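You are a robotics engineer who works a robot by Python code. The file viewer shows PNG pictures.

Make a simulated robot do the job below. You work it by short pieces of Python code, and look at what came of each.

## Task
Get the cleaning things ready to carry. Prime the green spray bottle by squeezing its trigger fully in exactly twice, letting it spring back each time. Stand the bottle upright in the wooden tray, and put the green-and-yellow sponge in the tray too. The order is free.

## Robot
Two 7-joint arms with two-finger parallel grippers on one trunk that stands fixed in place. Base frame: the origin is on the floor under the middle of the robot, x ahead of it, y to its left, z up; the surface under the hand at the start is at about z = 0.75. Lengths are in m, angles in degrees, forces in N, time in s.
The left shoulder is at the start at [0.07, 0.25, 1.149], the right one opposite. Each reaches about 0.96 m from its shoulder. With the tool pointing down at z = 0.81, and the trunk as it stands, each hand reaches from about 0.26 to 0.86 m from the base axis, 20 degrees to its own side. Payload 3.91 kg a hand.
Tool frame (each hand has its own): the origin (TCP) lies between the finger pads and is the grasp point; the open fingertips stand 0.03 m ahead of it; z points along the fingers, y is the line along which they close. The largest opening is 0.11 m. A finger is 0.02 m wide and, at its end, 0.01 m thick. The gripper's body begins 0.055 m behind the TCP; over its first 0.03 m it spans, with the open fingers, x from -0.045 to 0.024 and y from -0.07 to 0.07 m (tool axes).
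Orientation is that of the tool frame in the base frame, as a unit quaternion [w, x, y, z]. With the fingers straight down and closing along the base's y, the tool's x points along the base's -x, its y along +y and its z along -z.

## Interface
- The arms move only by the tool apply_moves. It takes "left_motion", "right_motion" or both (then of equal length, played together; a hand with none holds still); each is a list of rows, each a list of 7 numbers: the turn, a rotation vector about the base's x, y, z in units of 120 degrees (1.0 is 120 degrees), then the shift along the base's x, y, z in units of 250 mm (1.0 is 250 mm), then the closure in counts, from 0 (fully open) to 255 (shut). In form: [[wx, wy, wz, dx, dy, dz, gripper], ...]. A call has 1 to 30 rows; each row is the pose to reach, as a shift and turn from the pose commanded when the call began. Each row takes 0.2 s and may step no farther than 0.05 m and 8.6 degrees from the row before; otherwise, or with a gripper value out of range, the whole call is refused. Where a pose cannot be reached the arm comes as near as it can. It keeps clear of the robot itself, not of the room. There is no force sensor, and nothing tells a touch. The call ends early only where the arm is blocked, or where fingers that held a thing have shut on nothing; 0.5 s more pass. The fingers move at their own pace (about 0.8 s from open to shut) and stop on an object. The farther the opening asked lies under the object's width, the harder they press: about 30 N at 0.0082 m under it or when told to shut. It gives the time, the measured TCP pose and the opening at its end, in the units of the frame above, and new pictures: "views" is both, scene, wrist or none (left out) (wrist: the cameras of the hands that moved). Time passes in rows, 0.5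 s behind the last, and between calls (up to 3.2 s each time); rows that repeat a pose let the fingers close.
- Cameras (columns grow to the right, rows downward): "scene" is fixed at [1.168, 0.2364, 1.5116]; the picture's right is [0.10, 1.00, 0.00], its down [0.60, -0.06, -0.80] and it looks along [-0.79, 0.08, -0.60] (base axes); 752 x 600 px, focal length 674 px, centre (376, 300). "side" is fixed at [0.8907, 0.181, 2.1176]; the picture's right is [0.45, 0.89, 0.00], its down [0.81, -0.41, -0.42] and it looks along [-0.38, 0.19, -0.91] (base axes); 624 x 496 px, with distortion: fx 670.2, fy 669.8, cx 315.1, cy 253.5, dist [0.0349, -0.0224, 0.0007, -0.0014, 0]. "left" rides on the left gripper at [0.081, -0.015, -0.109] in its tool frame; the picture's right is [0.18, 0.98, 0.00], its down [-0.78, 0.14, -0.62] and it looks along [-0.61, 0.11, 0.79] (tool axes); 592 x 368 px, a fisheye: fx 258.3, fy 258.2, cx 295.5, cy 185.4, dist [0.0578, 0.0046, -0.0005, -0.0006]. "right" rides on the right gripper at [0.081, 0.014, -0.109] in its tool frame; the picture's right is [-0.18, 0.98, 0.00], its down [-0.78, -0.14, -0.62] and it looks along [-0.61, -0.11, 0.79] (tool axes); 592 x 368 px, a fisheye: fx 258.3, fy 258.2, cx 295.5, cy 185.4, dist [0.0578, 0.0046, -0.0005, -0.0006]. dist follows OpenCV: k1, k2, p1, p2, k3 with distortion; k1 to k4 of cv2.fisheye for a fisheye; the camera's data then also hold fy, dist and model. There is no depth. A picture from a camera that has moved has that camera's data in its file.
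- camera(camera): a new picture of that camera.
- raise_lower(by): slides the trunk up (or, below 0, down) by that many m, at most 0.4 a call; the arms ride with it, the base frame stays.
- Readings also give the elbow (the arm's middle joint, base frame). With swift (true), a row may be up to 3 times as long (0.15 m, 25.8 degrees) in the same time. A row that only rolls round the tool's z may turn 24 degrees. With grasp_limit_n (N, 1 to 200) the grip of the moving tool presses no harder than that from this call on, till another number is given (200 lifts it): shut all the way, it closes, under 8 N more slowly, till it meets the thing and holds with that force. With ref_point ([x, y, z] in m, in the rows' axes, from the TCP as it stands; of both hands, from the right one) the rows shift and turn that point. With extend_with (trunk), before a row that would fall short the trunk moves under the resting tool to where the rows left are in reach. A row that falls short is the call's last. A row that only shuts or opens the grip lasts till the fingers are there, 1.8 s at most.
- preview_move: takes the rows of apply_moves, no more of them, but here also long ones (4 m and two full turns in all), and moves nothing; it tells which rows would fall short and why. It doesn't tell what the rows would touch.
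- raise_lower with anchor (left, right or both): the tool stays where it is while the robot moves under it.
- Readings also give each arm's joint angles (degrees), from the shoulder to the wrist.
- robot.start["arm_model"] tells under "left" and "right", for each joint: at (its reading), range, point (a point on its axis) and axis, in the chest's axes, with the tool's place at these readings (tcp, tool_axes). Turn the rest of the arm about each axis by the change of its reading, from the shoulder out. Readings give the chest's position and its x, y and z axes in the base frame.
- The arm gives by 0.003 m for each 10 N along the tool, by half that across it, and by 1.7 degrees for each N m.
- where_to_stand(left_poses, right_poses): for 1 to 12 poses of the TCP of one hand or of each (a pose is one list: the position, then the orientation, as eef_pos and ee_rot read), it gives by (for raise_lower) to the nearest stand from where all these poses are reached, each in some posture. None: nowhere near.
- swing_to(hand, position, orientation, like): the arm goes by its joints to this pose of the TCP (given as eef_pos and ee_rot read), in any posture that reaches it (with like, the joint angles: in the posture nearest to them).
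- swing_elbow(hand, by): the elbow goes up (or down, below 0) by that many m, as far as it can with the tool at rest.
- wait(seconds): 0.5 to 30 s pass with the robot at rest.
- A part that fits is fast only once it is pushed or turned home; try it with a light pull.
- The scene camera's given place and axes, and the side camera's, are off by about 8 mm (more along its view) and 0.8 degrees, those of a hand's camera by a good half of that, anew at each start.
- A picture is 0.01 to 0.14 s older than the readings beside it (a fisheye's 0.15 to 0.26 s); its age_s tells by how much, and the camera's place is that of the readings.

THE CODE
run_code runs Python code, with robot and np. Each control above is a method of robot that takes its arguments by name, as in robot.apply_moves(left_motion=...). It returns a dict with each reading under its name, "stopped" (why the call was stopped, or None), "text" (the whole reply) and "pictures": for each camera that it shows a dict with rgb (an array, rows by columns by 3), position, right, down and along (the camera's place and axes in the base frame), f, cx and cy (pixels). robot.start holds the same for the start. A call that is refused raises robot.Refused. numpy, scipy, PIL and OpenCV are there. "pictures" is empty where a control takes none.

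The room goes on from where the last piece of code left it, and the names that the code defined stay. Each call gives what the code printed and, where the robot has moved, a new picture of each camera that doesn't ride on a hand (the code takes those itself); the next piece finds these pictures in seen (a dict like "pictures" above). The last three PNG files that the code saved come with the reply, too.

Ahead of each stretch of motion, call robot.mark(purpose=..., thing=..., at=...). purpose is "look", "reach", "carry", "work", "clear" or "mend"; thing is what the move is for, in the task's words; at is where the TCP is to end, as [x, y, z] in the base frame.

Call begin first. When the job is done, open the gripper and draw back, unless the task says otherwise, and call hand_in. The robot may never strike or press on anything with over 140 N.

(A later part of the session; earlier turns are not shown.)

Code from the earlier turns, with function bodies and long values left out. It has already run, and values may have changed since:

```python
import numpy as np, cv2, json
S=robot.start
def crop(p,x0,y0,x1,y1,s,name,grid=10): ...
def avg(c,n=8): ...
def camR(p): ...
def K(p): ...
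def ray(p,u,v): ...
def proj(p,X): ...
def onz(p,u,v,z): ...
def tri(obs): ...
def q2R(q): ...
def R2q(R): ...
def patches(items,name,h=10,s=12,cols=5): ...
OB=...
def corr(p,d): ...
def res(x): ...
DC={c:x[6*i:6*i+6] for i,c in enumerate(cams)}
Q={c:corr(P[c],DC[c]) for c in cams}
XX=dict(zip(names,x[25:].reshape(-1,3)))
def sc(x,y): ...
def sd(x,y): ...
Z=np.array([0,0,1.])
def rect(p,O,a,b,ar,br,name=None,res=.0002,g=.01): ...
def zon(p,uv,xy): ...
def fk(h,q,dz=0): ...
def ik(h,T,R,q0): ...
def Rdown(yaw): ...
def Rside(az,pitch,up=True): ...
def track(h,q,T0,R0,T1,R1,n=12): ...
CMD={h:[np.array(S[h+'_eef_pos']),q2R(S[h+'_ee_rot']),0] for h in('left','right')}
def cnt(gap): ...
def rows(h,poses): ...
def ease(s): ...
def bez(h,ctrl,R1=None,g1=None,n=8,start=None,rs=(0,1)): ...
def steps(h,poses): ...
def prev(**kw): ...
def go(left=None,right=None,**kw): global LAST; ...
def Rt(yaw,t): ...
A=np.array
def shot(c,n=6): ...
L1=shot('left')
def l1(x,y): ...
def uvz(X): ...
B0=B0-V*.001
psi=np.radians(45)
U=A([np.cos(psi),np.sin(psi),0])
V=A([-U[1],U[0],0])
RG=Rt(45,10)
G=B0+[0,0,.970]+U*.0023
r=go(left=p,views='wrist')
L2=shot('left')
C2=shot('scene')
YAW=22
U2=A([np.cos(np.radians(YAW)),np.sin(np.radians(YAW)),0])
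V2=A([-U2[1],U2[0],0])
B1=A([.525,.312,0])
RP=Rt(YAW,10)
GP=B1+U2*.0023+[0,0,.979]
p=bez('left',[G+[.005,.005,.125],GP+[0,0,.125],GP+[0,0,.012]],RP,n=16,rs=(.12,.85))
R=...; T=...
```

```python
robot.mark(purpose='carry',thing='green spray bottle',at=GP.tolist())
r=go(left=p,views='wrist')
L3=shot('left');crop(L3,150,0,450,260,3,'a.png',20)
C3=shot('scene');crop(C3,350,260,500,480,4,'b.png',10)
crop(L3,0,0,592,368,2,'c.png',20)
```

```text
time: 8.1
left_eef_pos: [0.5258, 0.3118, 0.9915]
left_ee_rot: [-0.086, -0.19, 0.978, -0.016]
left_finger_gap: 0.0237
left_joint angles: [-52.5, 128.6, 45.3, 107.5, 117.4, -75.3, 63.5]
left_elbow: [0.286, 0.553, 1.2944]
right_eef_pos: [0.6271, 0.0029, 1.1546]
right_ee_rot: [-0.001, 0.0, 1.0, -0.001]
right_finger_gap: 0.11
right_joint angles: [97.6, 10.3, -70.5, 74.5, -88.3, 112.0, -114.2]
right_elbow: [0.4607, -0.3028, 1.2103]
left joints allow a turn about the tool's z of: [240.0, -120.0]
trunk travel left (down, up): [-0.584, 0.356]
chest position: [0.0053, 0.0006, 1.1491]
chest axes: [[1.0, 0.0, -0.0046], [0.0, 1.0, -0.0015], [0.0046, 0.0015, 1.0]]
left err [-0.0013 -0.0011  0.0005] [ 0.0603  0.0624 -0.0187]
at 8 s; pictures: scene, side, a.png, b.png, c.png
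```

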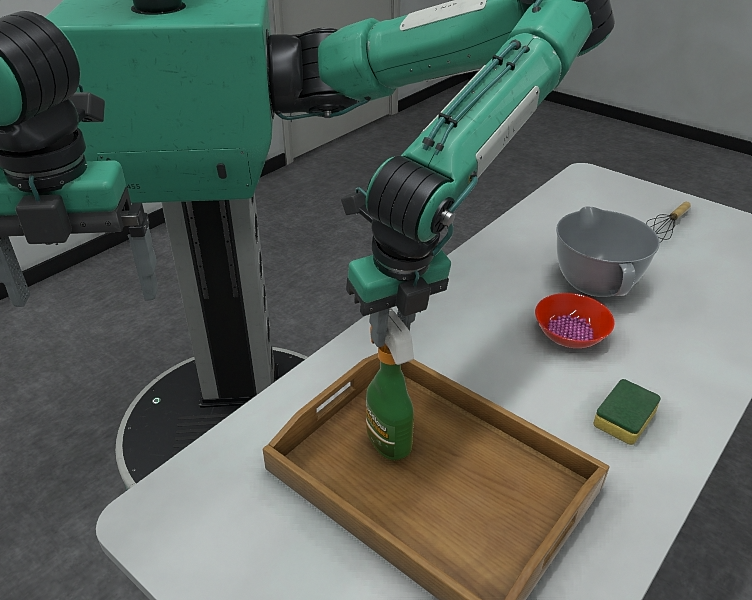

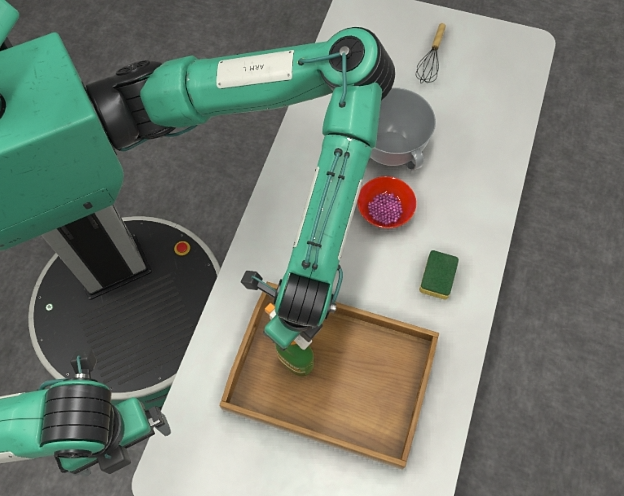

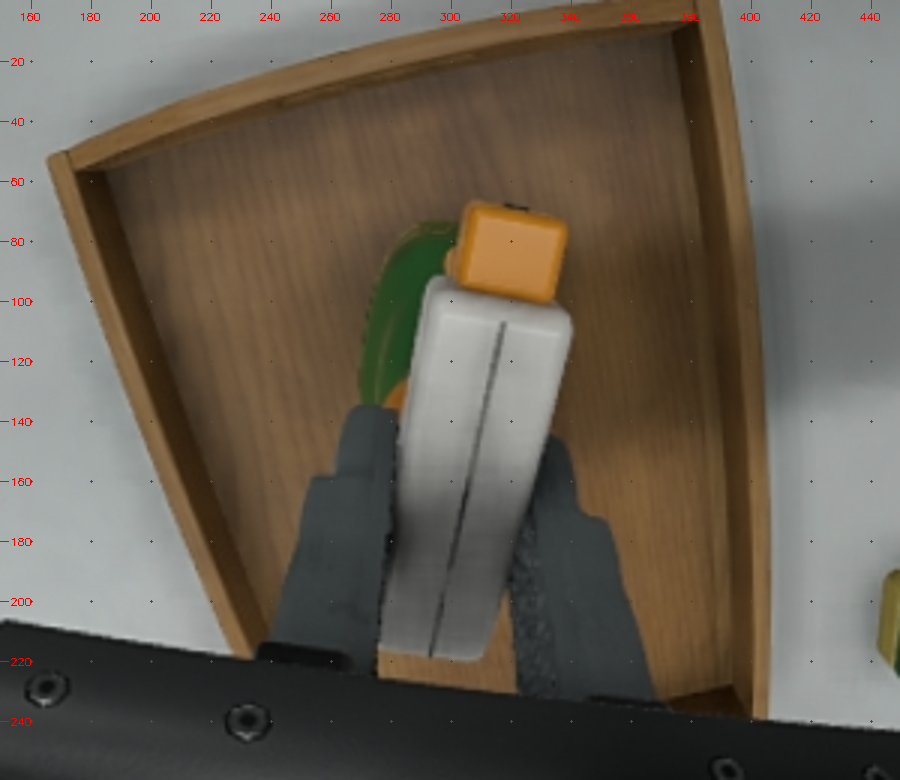

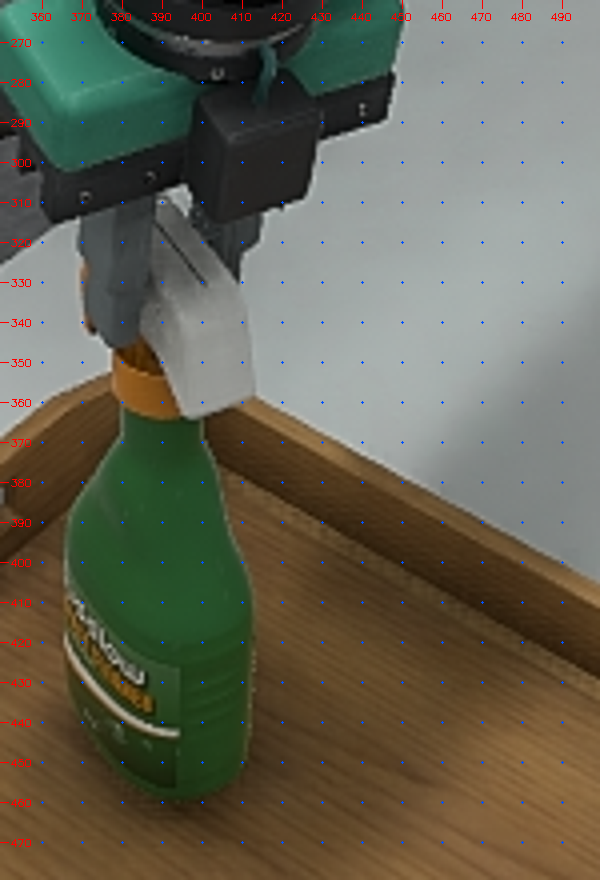

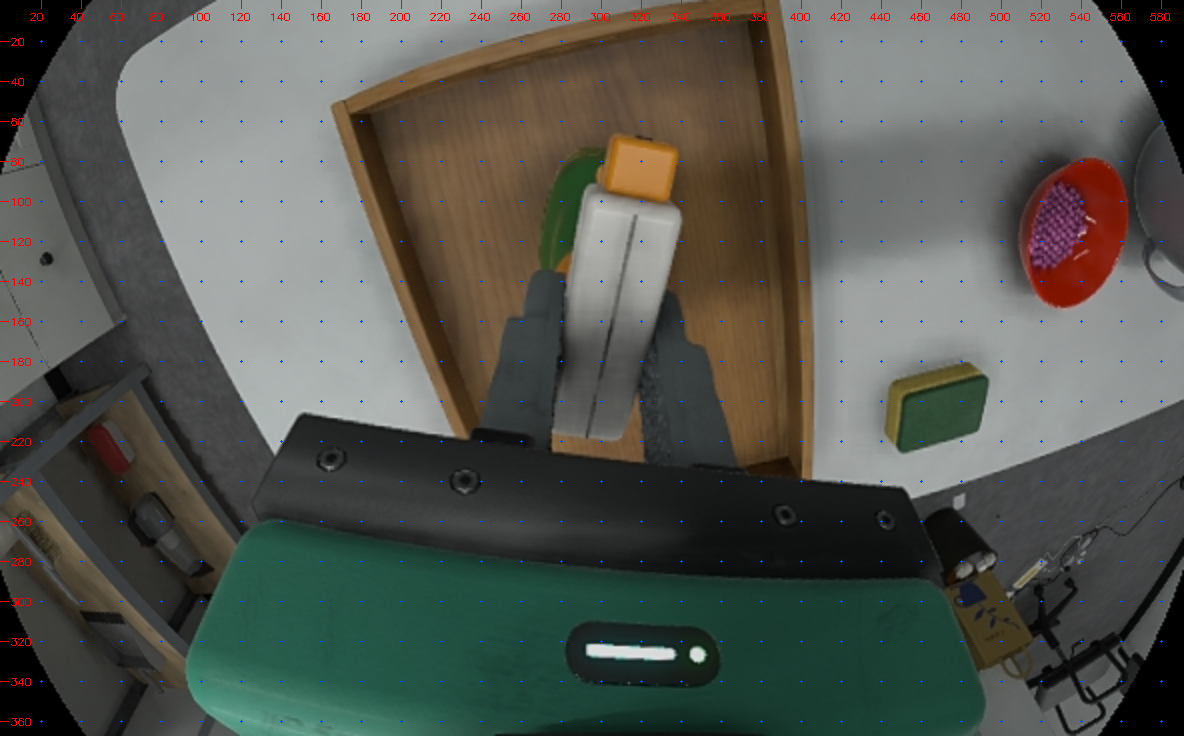

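```python
def l3(x,y): return (150+x/3-.5,y/3-.5)
Ci=onz(L3,*l3(76,173),.7922);print(onz(L3,*l3(46,157),.7922),XX['C'],Ci,zon(L3,l3(106,171),Ci))
p=bez('left',[GP+[0,0,-.0015]],n=3)
r=go(left=p,views='wrist')
L4=shot('left');crop(L4,150,0,450,260,3,'a.png',20)
C4=shot('scene');crop(C4,350,260,500,480,4,'b.png',10)
```

```text
[0.5438 0.1346 0.7922] [0.5439 0.1361 0.7921] [0.544  0.15   0.7922] (np.float64(0.7578), array([0. , 0.1]))
time: 9.0
left_eef_pos: [0.5256, 0.3109, 0.9791]
left_ee_rot: [-0.086, -0.19, 0.978, -0.015]
left_finger_gap: 0.0237
left_joint angles: [-53.6, 128.9, 44.8, 107.6, 116.6, -73.9, 63.7]
left_elbow: [0.2891, 0.5553, 1.2968]
right_eef_pos: [0.6269, 0.0028, 1.1547]
right_ee_rot: [-0.001, 0.0, 1.0, -0.001]
right_finger_gap: 0.11
right_joint angles: [97.6, 10.3, -70.5, 74.5, -88.3, 112.0, -114.2]
right_elbow: [0.4607, -0.3028, 1.2103]
left joints allow a turn about the tool's z of: [240.0, -120.0]
trunk travel left (down, up): [-0.584, 0.356]
chest position: [0.0049, 0.0004, 1.1492]
chest axes: [[1.0, 0.0, -0.0043], [0.0, 1.0, -0.0013], [0.0043, 0.0013, 1.0]]
left err [-0.0015 -0.002   0.0016] [ 0.1723  0.0842 -0.0285]
at 9 s; pictures: scene, side, a.png, b.png
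```

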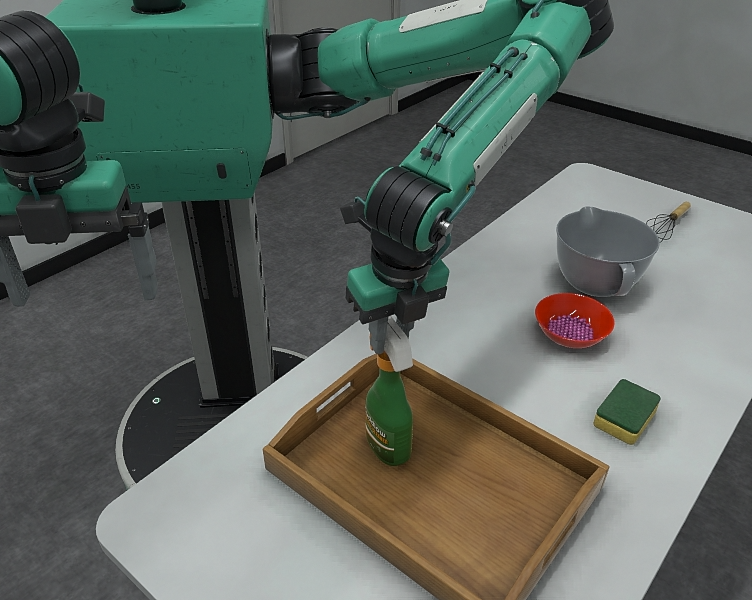

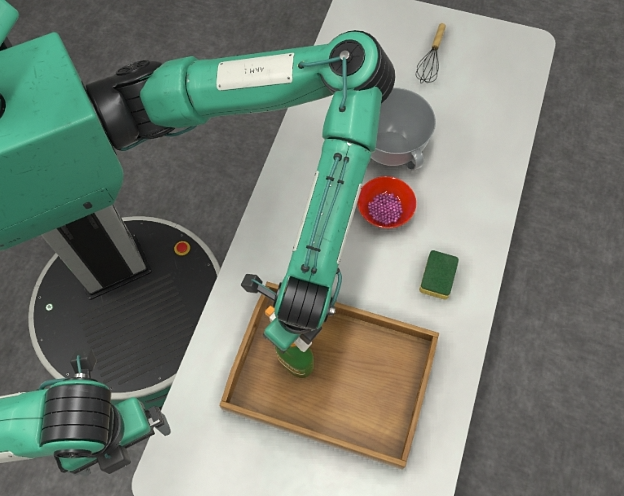

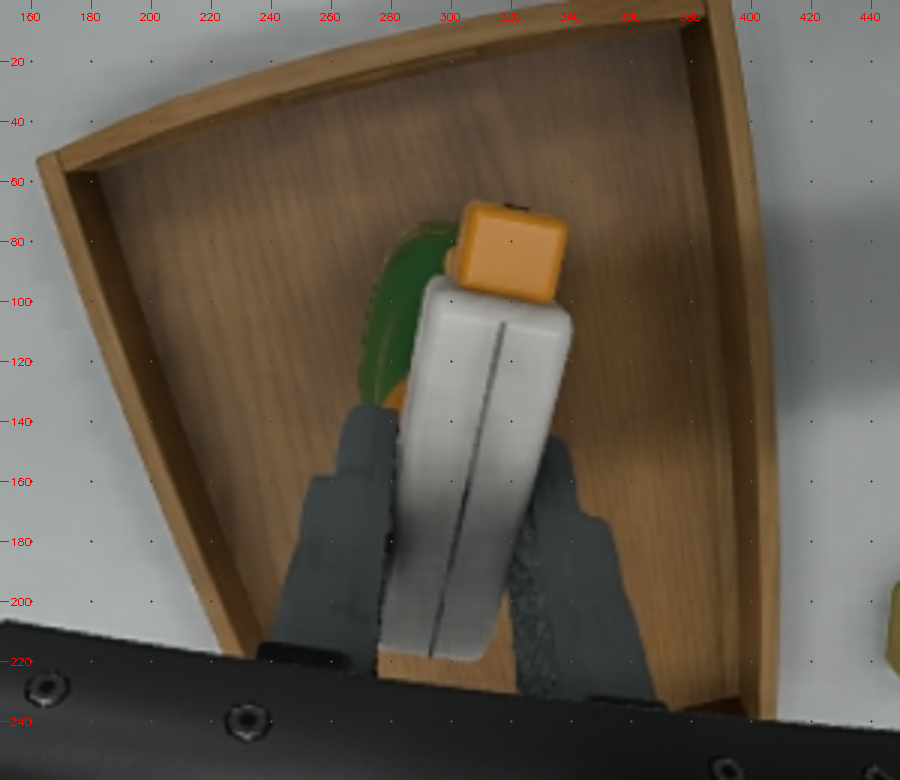

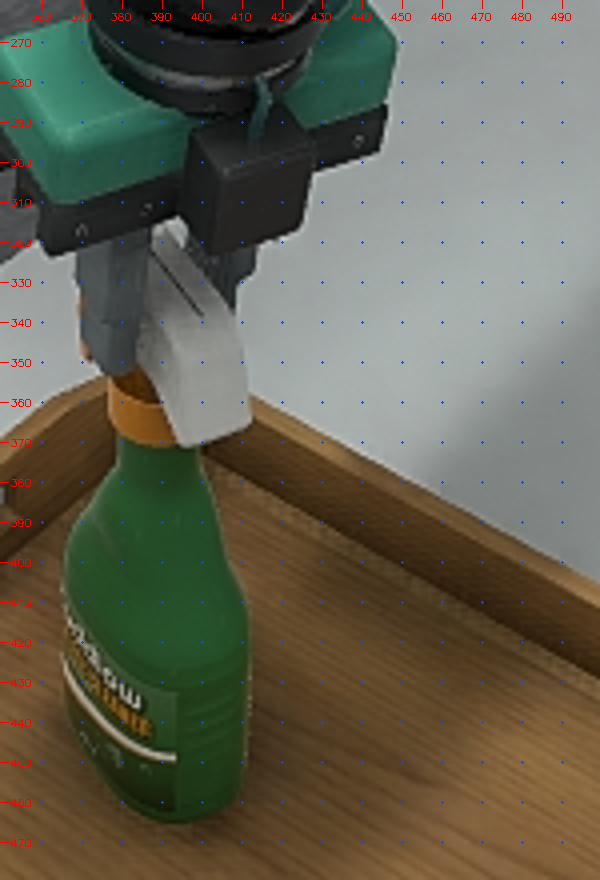

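```python
SP=A([.4942,.678,.786]);RS=Rdown(-45)
T0_,R0_,_=CMD['left']
pa=[(T0_,R0_,cnt(.034)),(T0_,R0_,cnt(.06))]
up=T0_+[0,0,.065]
pa+=[(T0_+[0,0,.015],R0_,cnt(.066)),(T0_+[0,0,.04],R0_,cnt(.072)),(up,R0_,cnt(.078))]
pb=bez('left',[up+[0,.15,.04],SP+[0,0,.24],SP+[0,0,.05]],RS,cnt(.10),n=13,start=pa[-1])
SD=A([.636,.452,.795])
pc=[(SP,RS,0),(SP+[0,0,.05],RS,0),(SP+[.03,-.05,.08],RS,0),((SP+SD)/2+[0,0,.09],RS,0),(SD+[0,0,.05],RS,0),(SD+[0,0,.02],RS,0),(SD,RS,0),(SD+[0,0,.08],RS,0),(A([.55,.60,1.0]),RS,0)]
print(steps('left',pa+pb));prev(left=pa+pb+pc)
```

```text
(np.float64(0.0486), np.float64(6.76))
{'left': (np.float64(0.212), np.float64(6.76))} every row is in reach
at 9 s; pictures: scene, side
```

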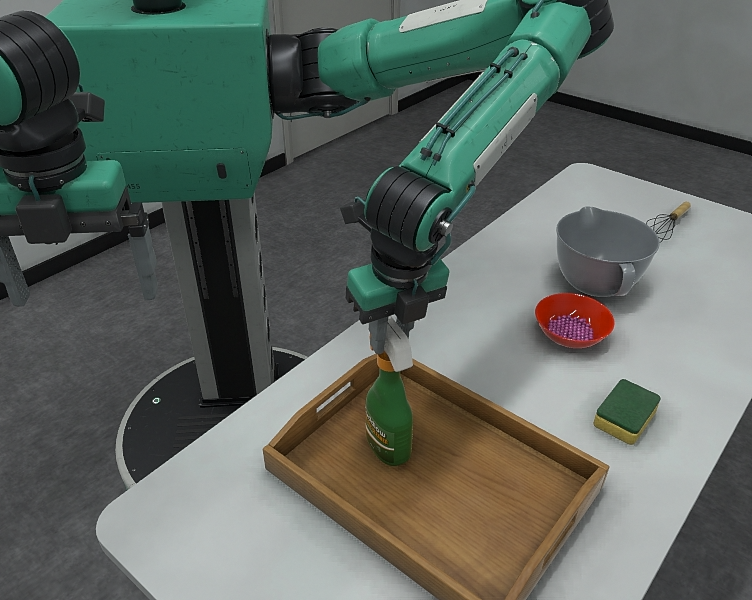

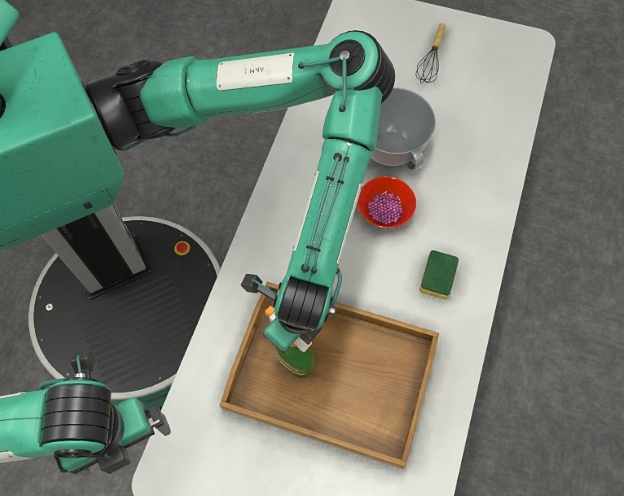

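```python
robot.mark(purpose='clear',thing='green spray bottle',at=up.tolist())
r=go(left=pa,views='wrist')
L5=corr(r['pictures']['left'],DC['left']);crop(L5,150,0,450,260,4,'a.png',20)
if r['stopped'] is None:
    robot.mark(purpose='reach',thing='green-and-yellow sponge',at=SP.tolist())
    r=go(left=pb,views='wrist')
    L6=shot('left');crop(L6,150,0,450,260,4,'b.png',20)
```

```text
time: 10.9
left_eef_pos: [0.5265, 0.3103, 1.0434]
left_ee_rot: [-0.087, -0.19, 0.978, -0.018]
left_finger_gap: 0.0777
left_joint angles: [-47.6, 128.9, 46.4, 106.1, 121.6, -80.4, 62.4]
left_elbow: [0.2743, 0.5523, 1.3152]
right_eef_pos: [0.6272, 0.0026, 1.1545]
right_ee_rot: [-0.001, 0.0, 1.0, -0.001]
right_finger_gap: 0.11
right_joint angles: [97.6, 10.3, -70.5, 74.4, -88.3, 112.0, -114.3]
right_elbow: [0.4607, -0.3028, 1.2103]
left joints allow a turn about the tool's z of: [240.0, -120.0]
trunk travel left (down, up): [-0.584, 0.356]
chest position: [0.0048, 0.0002, 1.149]
chest axes: [[1.0, 0.0, -0.0042], [0.0, 1.0, -0.0011], [0.0042, 0.0011, 1.0]]
left err [-0.0006 -0.0026  0.0009] [-0.1856  0.1309 -0.001 ]
time: 14.0
left_eef_pos: [0.4935, 0.6788, 0.8364]
left_ee_rot: [0.0, 0.382, 0.924, 0.0]
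left_finger_gap: 0.1009
left_joint angles: [-52.5, 103.3, 24.1, 81.5, 103.5, -62.7, -48.2]
left_elbow: [0.1574, 0.6373, 1.1958]
right_eef_pos: [0.6268, 0.0028, 1.1547]
right_ee_rot: [-0.001, 0.0, 1.0, -0.001]
right_finger_gap: 0.11
right_joint angles: [97.5, 10.4, -70.5, 74.5, -88.3, 112.0, -114.4]
right_elbow: [0.4627, -0.305, 1.2061]
left joints allow a turn about the tool's z of: [120.0, -250.0]
trunk travel left (down, up): [-0.584, 0.356]
chest position: [0.0046, 0.0025, 1.1489]
chest axes: [[1.0, 0.0001, -0.0037], [-0.0001, 1.0, -0.0021], [0.0037, 0.0021, 1.0]]
left err [-0.0007  0.0008  0.0004] [0.     0.     0.0776]
at 14 s; pictures: scene, side, a.png, b.png
```

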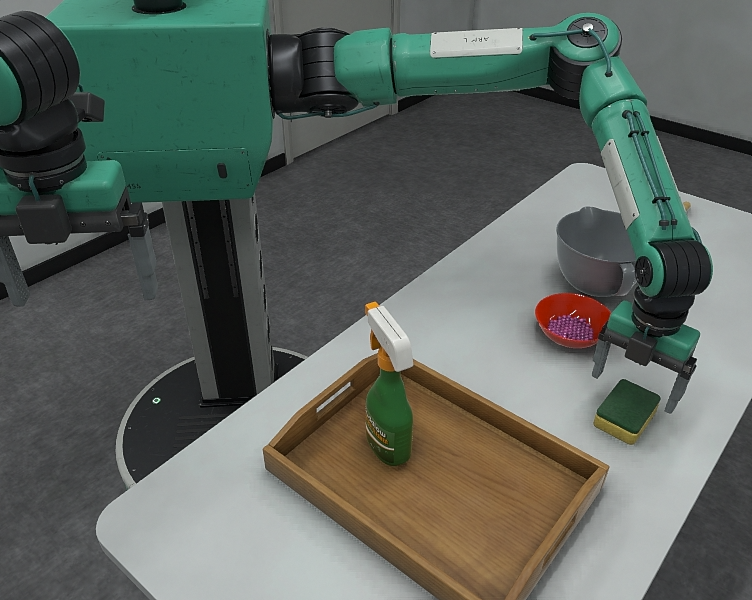

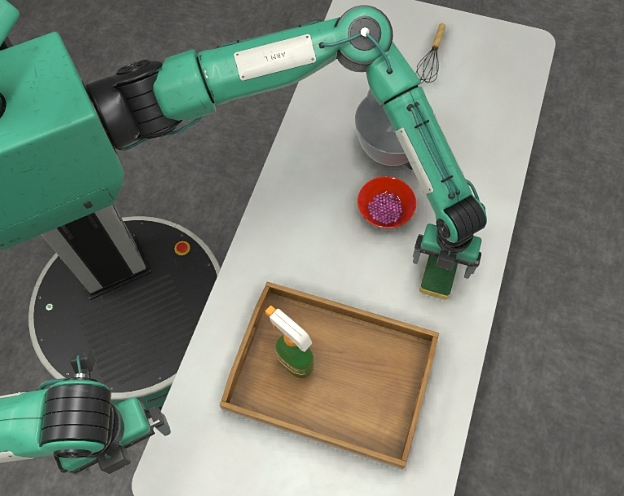

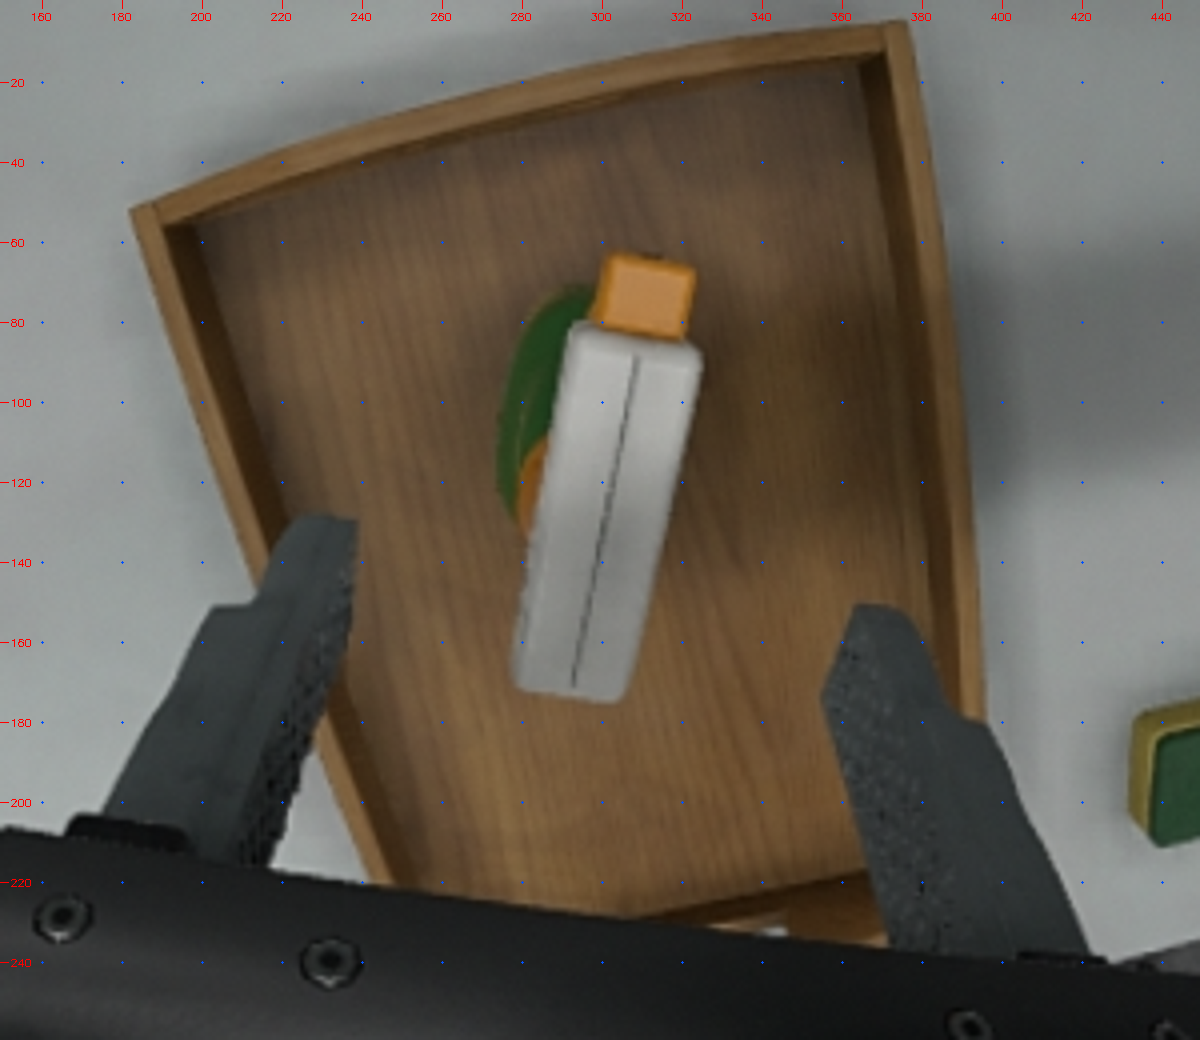

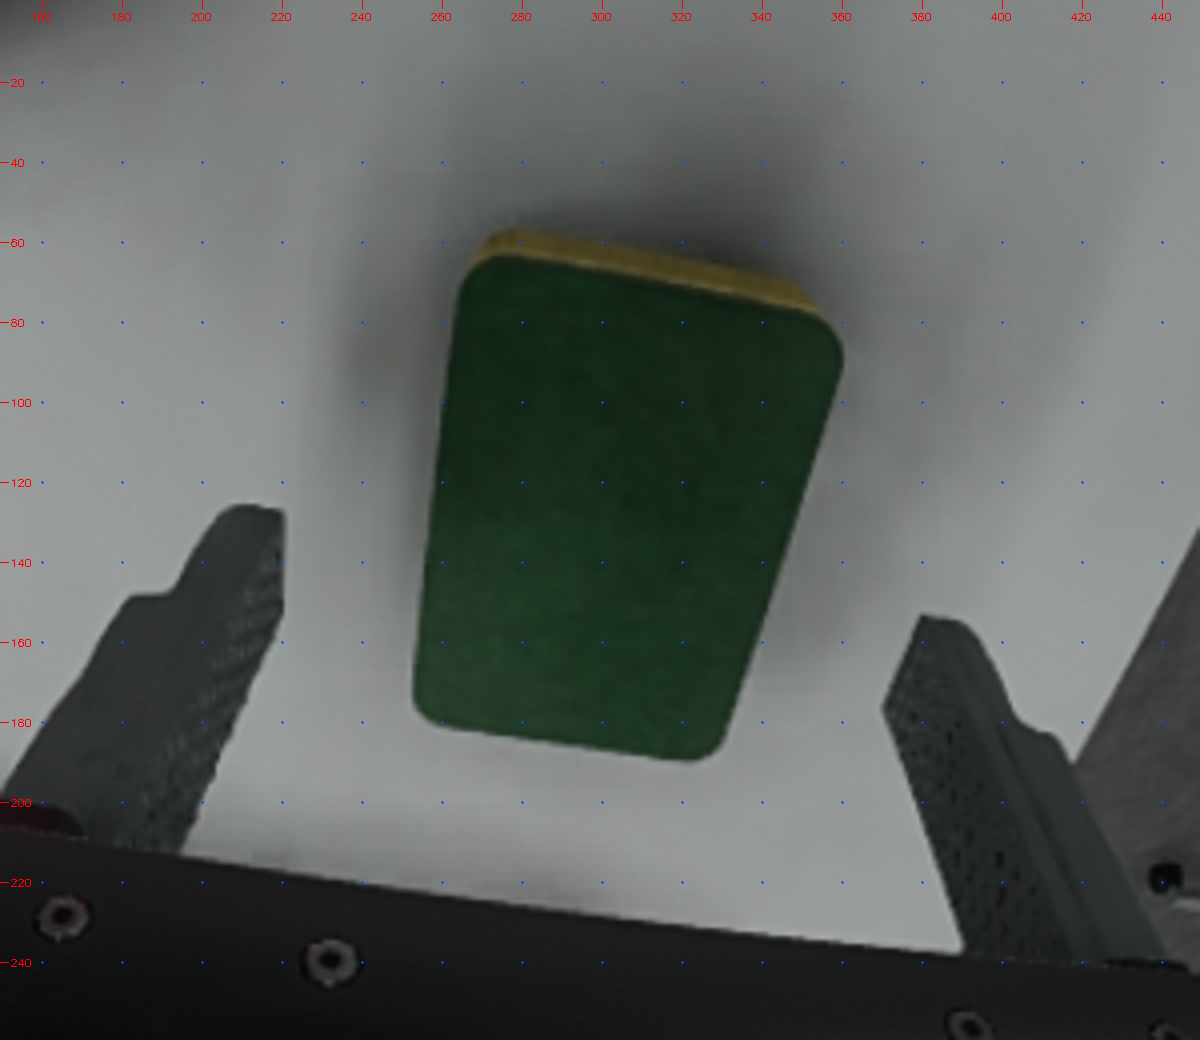

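```python
pts=np.array([onz(L6,*l1(*a),.78)[:2] for a in[(458,295),(415,690),(445,726),(680,760),(725,735),(843,370),(810,312),(510,254)]])*1000
print(cv2.minAreaRect(pts.astype(np.float32)))
p=bez('left',[SP],RS,cnt(.09),n=3)+[(SP,RS,255)]
r=go(left=p,views='wrist',grasp_limit_n=10)
crop(shot('left'),150,0,450,260,3,'a.png',20)
pc=bez('left',[SP+[0,0,.115],SD+[0,0,.115],SD],RS,n=13)
for T,R,g in pc: print(uvz(T-[0,0,.037]))
prev(left=pc)
```

```text
((493.527587890625, 678.9138793945312), (64.38664245605469, 94.542236328125), 45.24346923828125)
time: 19.5
left_eef_pos: [0.494, 0.6768, 0.7866]
left_ee_rot: [0.0, 0.382, 0.924, -0.001]
left_finger_gap: 0.0468
left_joint angles: [-59.2, 109.7, 17.8, 78.6, 112.7, -51.3, -51.3]
left_elbow: [0.1992, 0.6265, 1.2049]
right_eef_pos: [0.627, 0.0027, 1.1547]
right_ee_rot: [-0.001, 0.0, 1.0, -0.001]
right_finger_gap: 0.11
right_joint angles: [97.5, 10.4, -70.5, 74.5, -88.3, 111.9, -114.4]
right_elbow: [0.4627, -0.305, 1.2061]
left joints allow a turn about the tool's z of: [120.0, -250.0]
trunk travel left (down, up): [-0.584, 0.356]
chest position: [0.0047, 0.0024, 1.149]
chest axes: [[1.0, 0.0, -0.0038], [0.0, 1.0, -0.002], [0.0038, 0.002, 1.0]]
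left err [-0.0002 -0.0012  0.0006] [-0.1059  0.0439  0.0776]
[329.    9.  763.3]
[327.4   1.9 782.7]
[323.7 -14.  802.7]
[318.2 -38.  819.6]
[311.4 -67.8 831.6]
[ 303.8 -100.9  838.3]
[ 296.  -135.1  839.7]
[ 288.3 -168.6  835.8]
[ 281.3 -199.2  826.2]
[ 275.6 -224.3  810.9]
[ 271.8 -240.9  791.5]
[ 270.1 -248.2  772.3]
[ 269.8 -249.7  758. ]
{'left': (np.float64(0.0352), np.float64(0.0))} every row is in reach
at 19 s; pictures: scene, side, a.png
```

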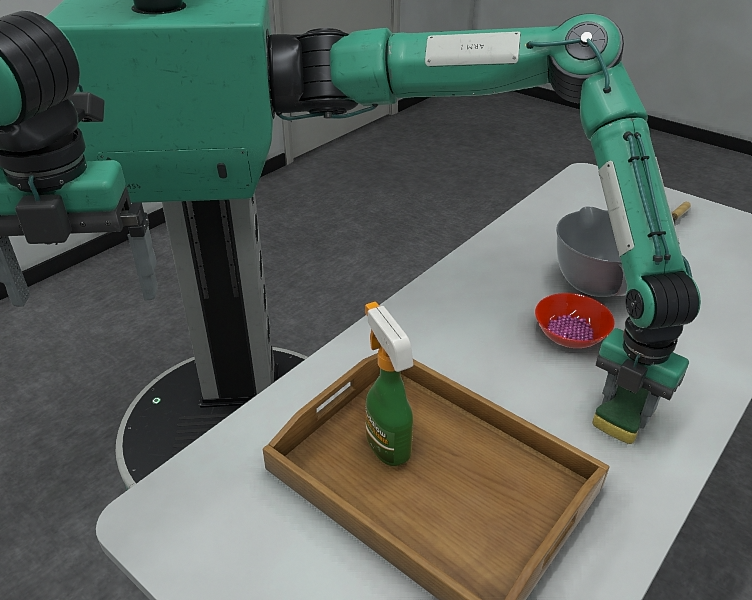

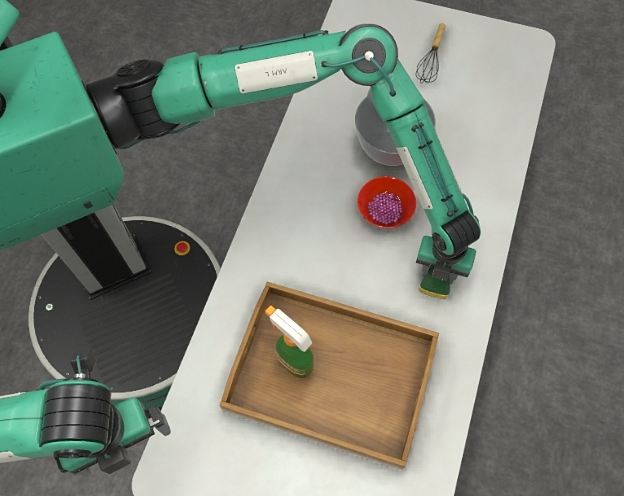

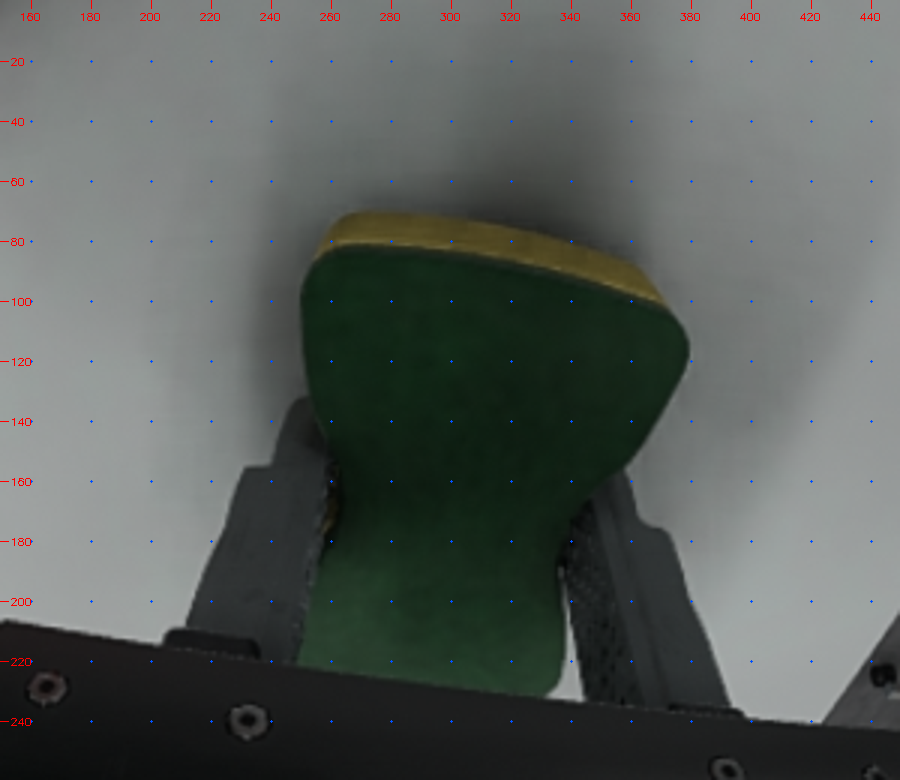

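```python
robot.mark(purpose='carry',thing='green-and-yellow sponge',at=SD.tolist())
r=go(left=pc,views='wrist')
L7=shot('left');crop(L7,0,0,592,368,2,'a.png',20)
```

```text
time: 22.7
left_eef_pos: [0.6337, 0.4507, 0.7957]
left_ee_rot: [0.002, 0.381, 0.924, 0.0]
left_finger_gap: 0.04
left_joint angles: [-65.8, 146.5, 12.0, 80.4, 139.2, -38.6, -37.6]
left_elbow: [0.3856, 0.4689, 1.2677]
right_eef_pos: [0.6268, 0.0032, 1.1547]
right_ee_rot: [-0.001, -0.001, 1.0, -0.001]
right_finger_gap: 0.11
right_joint angles: [97.6, 10.3, -70.5, 74.5, -88.2, 112.0, -114.2]
right_elbow: [0.4635, -0.3039, 1.2088]
left joints allow a turn about the tool's z of: [0.0, 0.0]
trunk travel left (down, up): [-0.584, 0.356]
chest position: [0.0065, 0.0019, 1.1471]
chest axes: [[1.0, 0.0, -0.0045], [0.0, 1.0, -0.0014], [0.0045, 0.0014, 1.0]]
left err [-0.0023 -0.0013  0.0007] [-0.0878 -0.2119  0.1836]
at 23 s; pictures: scene, side, a.png
```

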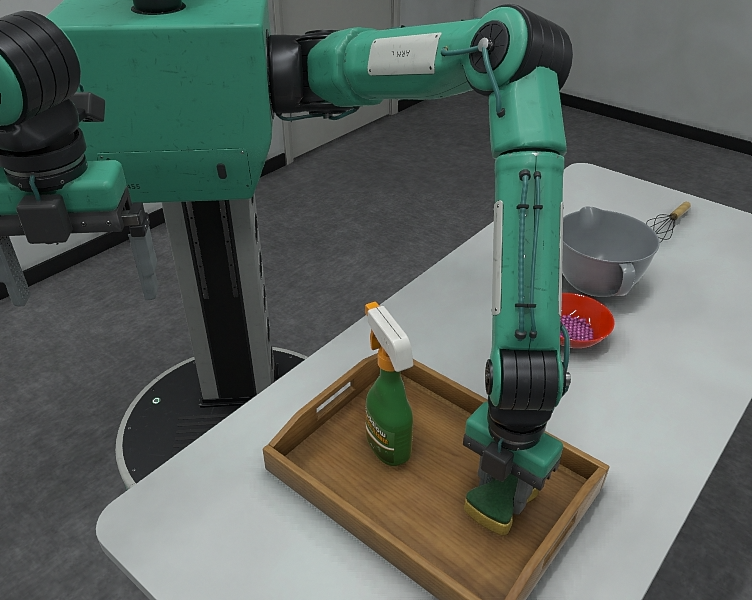

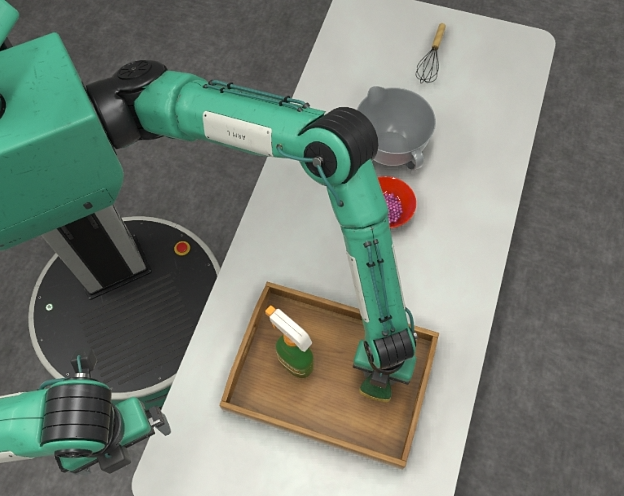

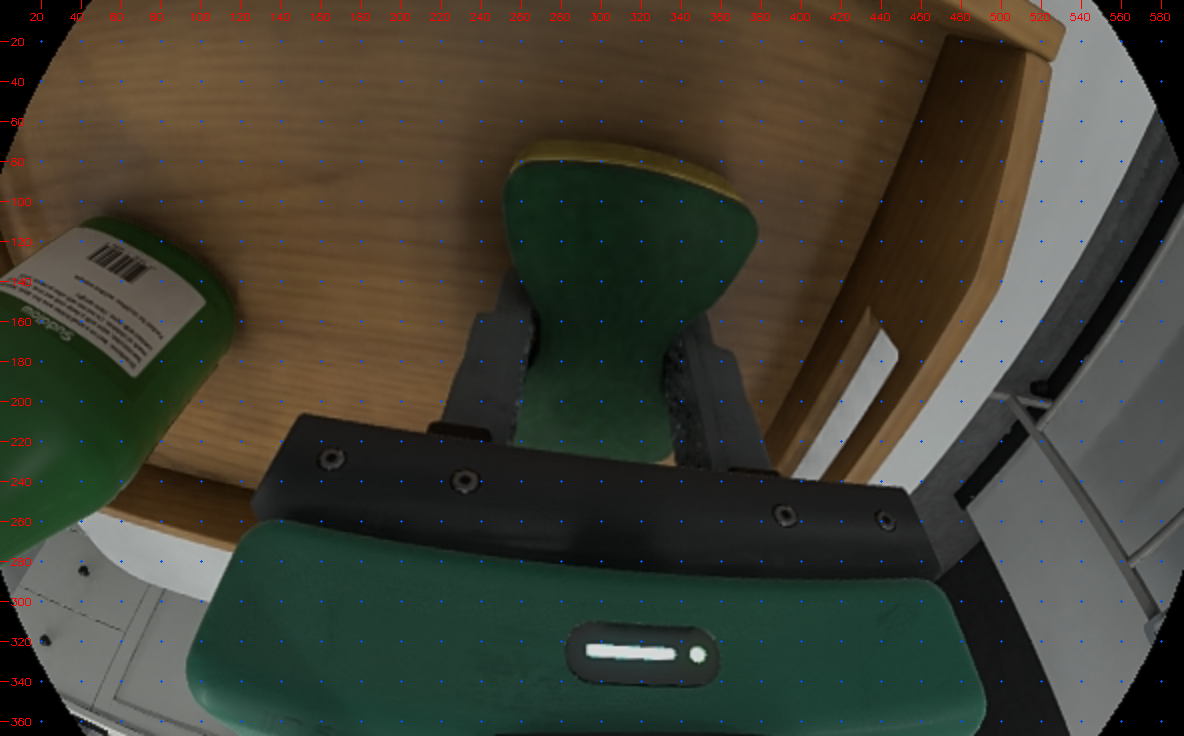

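```python
def camat(h,T,R,ref=None):
    p=Q[h];T0=A(S[h+'_eef_pos']);R0=q2R(S[h+'_ee_rot']);M=R@R0.T
    q=dict(p);q['position']=T+M@(p['position']-T0)
    for k in('right','down','along'):q[k]=M@p[k]
    return q
B2=A([.5236,.3103,0])
pts=[B2-U2*.046+[0,0,.915],B2+U2*.016+[0,0,.925],B2+[0,0,.98]]
for T in([.52,.52,.90],[.52,.52,.95],[.50,.54,.95],[.48,.52,.95],[.48,.52,1.0],[.50,.52,1.0]):
    for yaw in(-45,-35):
        c=camat('left',A(T),Rdown(yaw));d=c['position']-pts[0]
        print(T,yaw,proj(c,pts).round().tolist(),np.round([d@U2,d@V2,d[2]],2))
```

```text
[0.52, 0.52, 0.9] -45 [[78.0, 272.0], [132.0, 307.0], [94.0, 355.0]] [0.07 0.26 0.1 ]
[0.52, 0.52, 0.9] -35 [[46.0, 244.0], [99.0, 288.0], [56.0, 335.0]] [0.06 0.25 0.1 ]
[0.52, 0.52, 0.95] -45 [[101.0, 233.0], [149.0, 265.0], [114.0, 305.0]] [0.07 0.26 0.15]
[0.52, 0.52, 0.95] -35 [[75.0, 207.0], [121.0, 246.0], [81.0, 284.0]] [0.06 0.25 0.15]
[0.5, 0.54, 0.95] -45 [[109.0, 250.0], [155.0, 279.0], [124.0, 317.0]] [0.06 0.29 0.15]
[0.5, 0.54, 0.95] -35 [[80.0, 225.0], [125.0, 261.0], [89.0, 298.0]] [0.05 0.28 0.15]
[0.48, 0.52, 0.95] -45 [[130.0, 255.0], [178.0, 284.0], [149.0, 324.0]] [0.04 0.28 0.15]
[0.48, 0.52, 0.95] -35 [[102.0, 233.0], [149.0, 269.0], [115.0, 307.0]] [0.03 0.27 0.15]
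[0.48, 0.52, 1.0] -45 [[147.0, 223.0], [190.0, 249.0], [163.0, 282.0]] [0.04 0.28 0.2 ]
[0.48, 0.52, 1.0] -35 [[123.0, 201.0], [164.0, 234.0], [134.0, 265.0]] [0.03 0.27 0.2 ]
[0.5, 0.52, 1.0] -45 [[134.0, 213.0], [177.0, 240.0], [149.0, 273.0]] [0.06 0.27 0.2 ]
[0.5, 0.52, 1.0] -35 [[112.0, 189.0], [153.0, 223.0], [120.0, 254.0]] [0.04 0.26 0.2 ]
at 23 s; pictures: none, as the robot has not moved
```

```python
LR=A([.50,.54,.96]);RL=Rdown(-18)
c=camat('left',LR,RL);d=c['position']-pts[0];print(proj(c,pts).round().tolist(),np.round([d@U2,d@V2,d[2]],2))
p=[(SD,RS,cnt(.088))]
p+=bez('left',[SD+[0,0,.12],LR],RL,n=8,start=p[-1],rs=(.3,1))
t=robot.preview_move(left_motion=rows('left',p))['text'];print(steps('left',p),t)
assert 'every row is in reach' in t
robot.mark(purpose='clear',thing='green-and-yellow sponge',at=LR.tolist())
r=go(left=p,views='wrist')
L8=shot('left');crop(L8,0,0,592,368,2,'a.png',20)
crop(L8,0,120,160,300,6,'b.png',10)
_=rect(L8,B2+V2*.006,U2,Z,(-.08,.06),(.87,1.0),'c.png',res=.0002)
```

```text
[[44.0, 164.0], [83.0, 213.0], [39.0, 244.0]] [0.04 0.26 0.16]
(np.float64(0.0401), np.float64(6.18)) every row is in reach
time: 25.8
left_eef_pos: [0.4996, 0.5392, 0.9614]
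left_ee_rot: [0.001, 0.156, 0.988, 0.0]
left_finger_gap: 0.0882
left_joint angles: [-24.4, 125.7, -3.2, 102.5, 120.4, -55.7, -7.9]
left_elbow: [0.1864, 0.5739, 1.3565]
right_eef_pos: [0.6268, 0.0031, 1.1547]
right_ee_rot: [-0.001, 0.0, 1.0, -0.001]
right_finger_gap: 0.11
right_joint angles: [97.5, 10.3, -70.6, 74.5, -88.3, 111.9, -114.3]
right_elbow: [0.4635, -0.3039, 1.2088]
left joints allow a turn about the tool's z of: [170.0, -200.0]
trunk travel left (down, up): [-0.584, 0.356]
chest position: [0.0037, 0.002, 1.1502]
chest axes: [[1.0, 0.0001, -0.0037], [-0.0001, 1.0, -0.0018], [0.0037, 0.0018, 1.0]]
left err [-0.0004 -0.0008  0.0014] [-0.0179 -0.1132  0.0547]
at 26 s; pictures: scene, side, a.png, b.png, c.png
```

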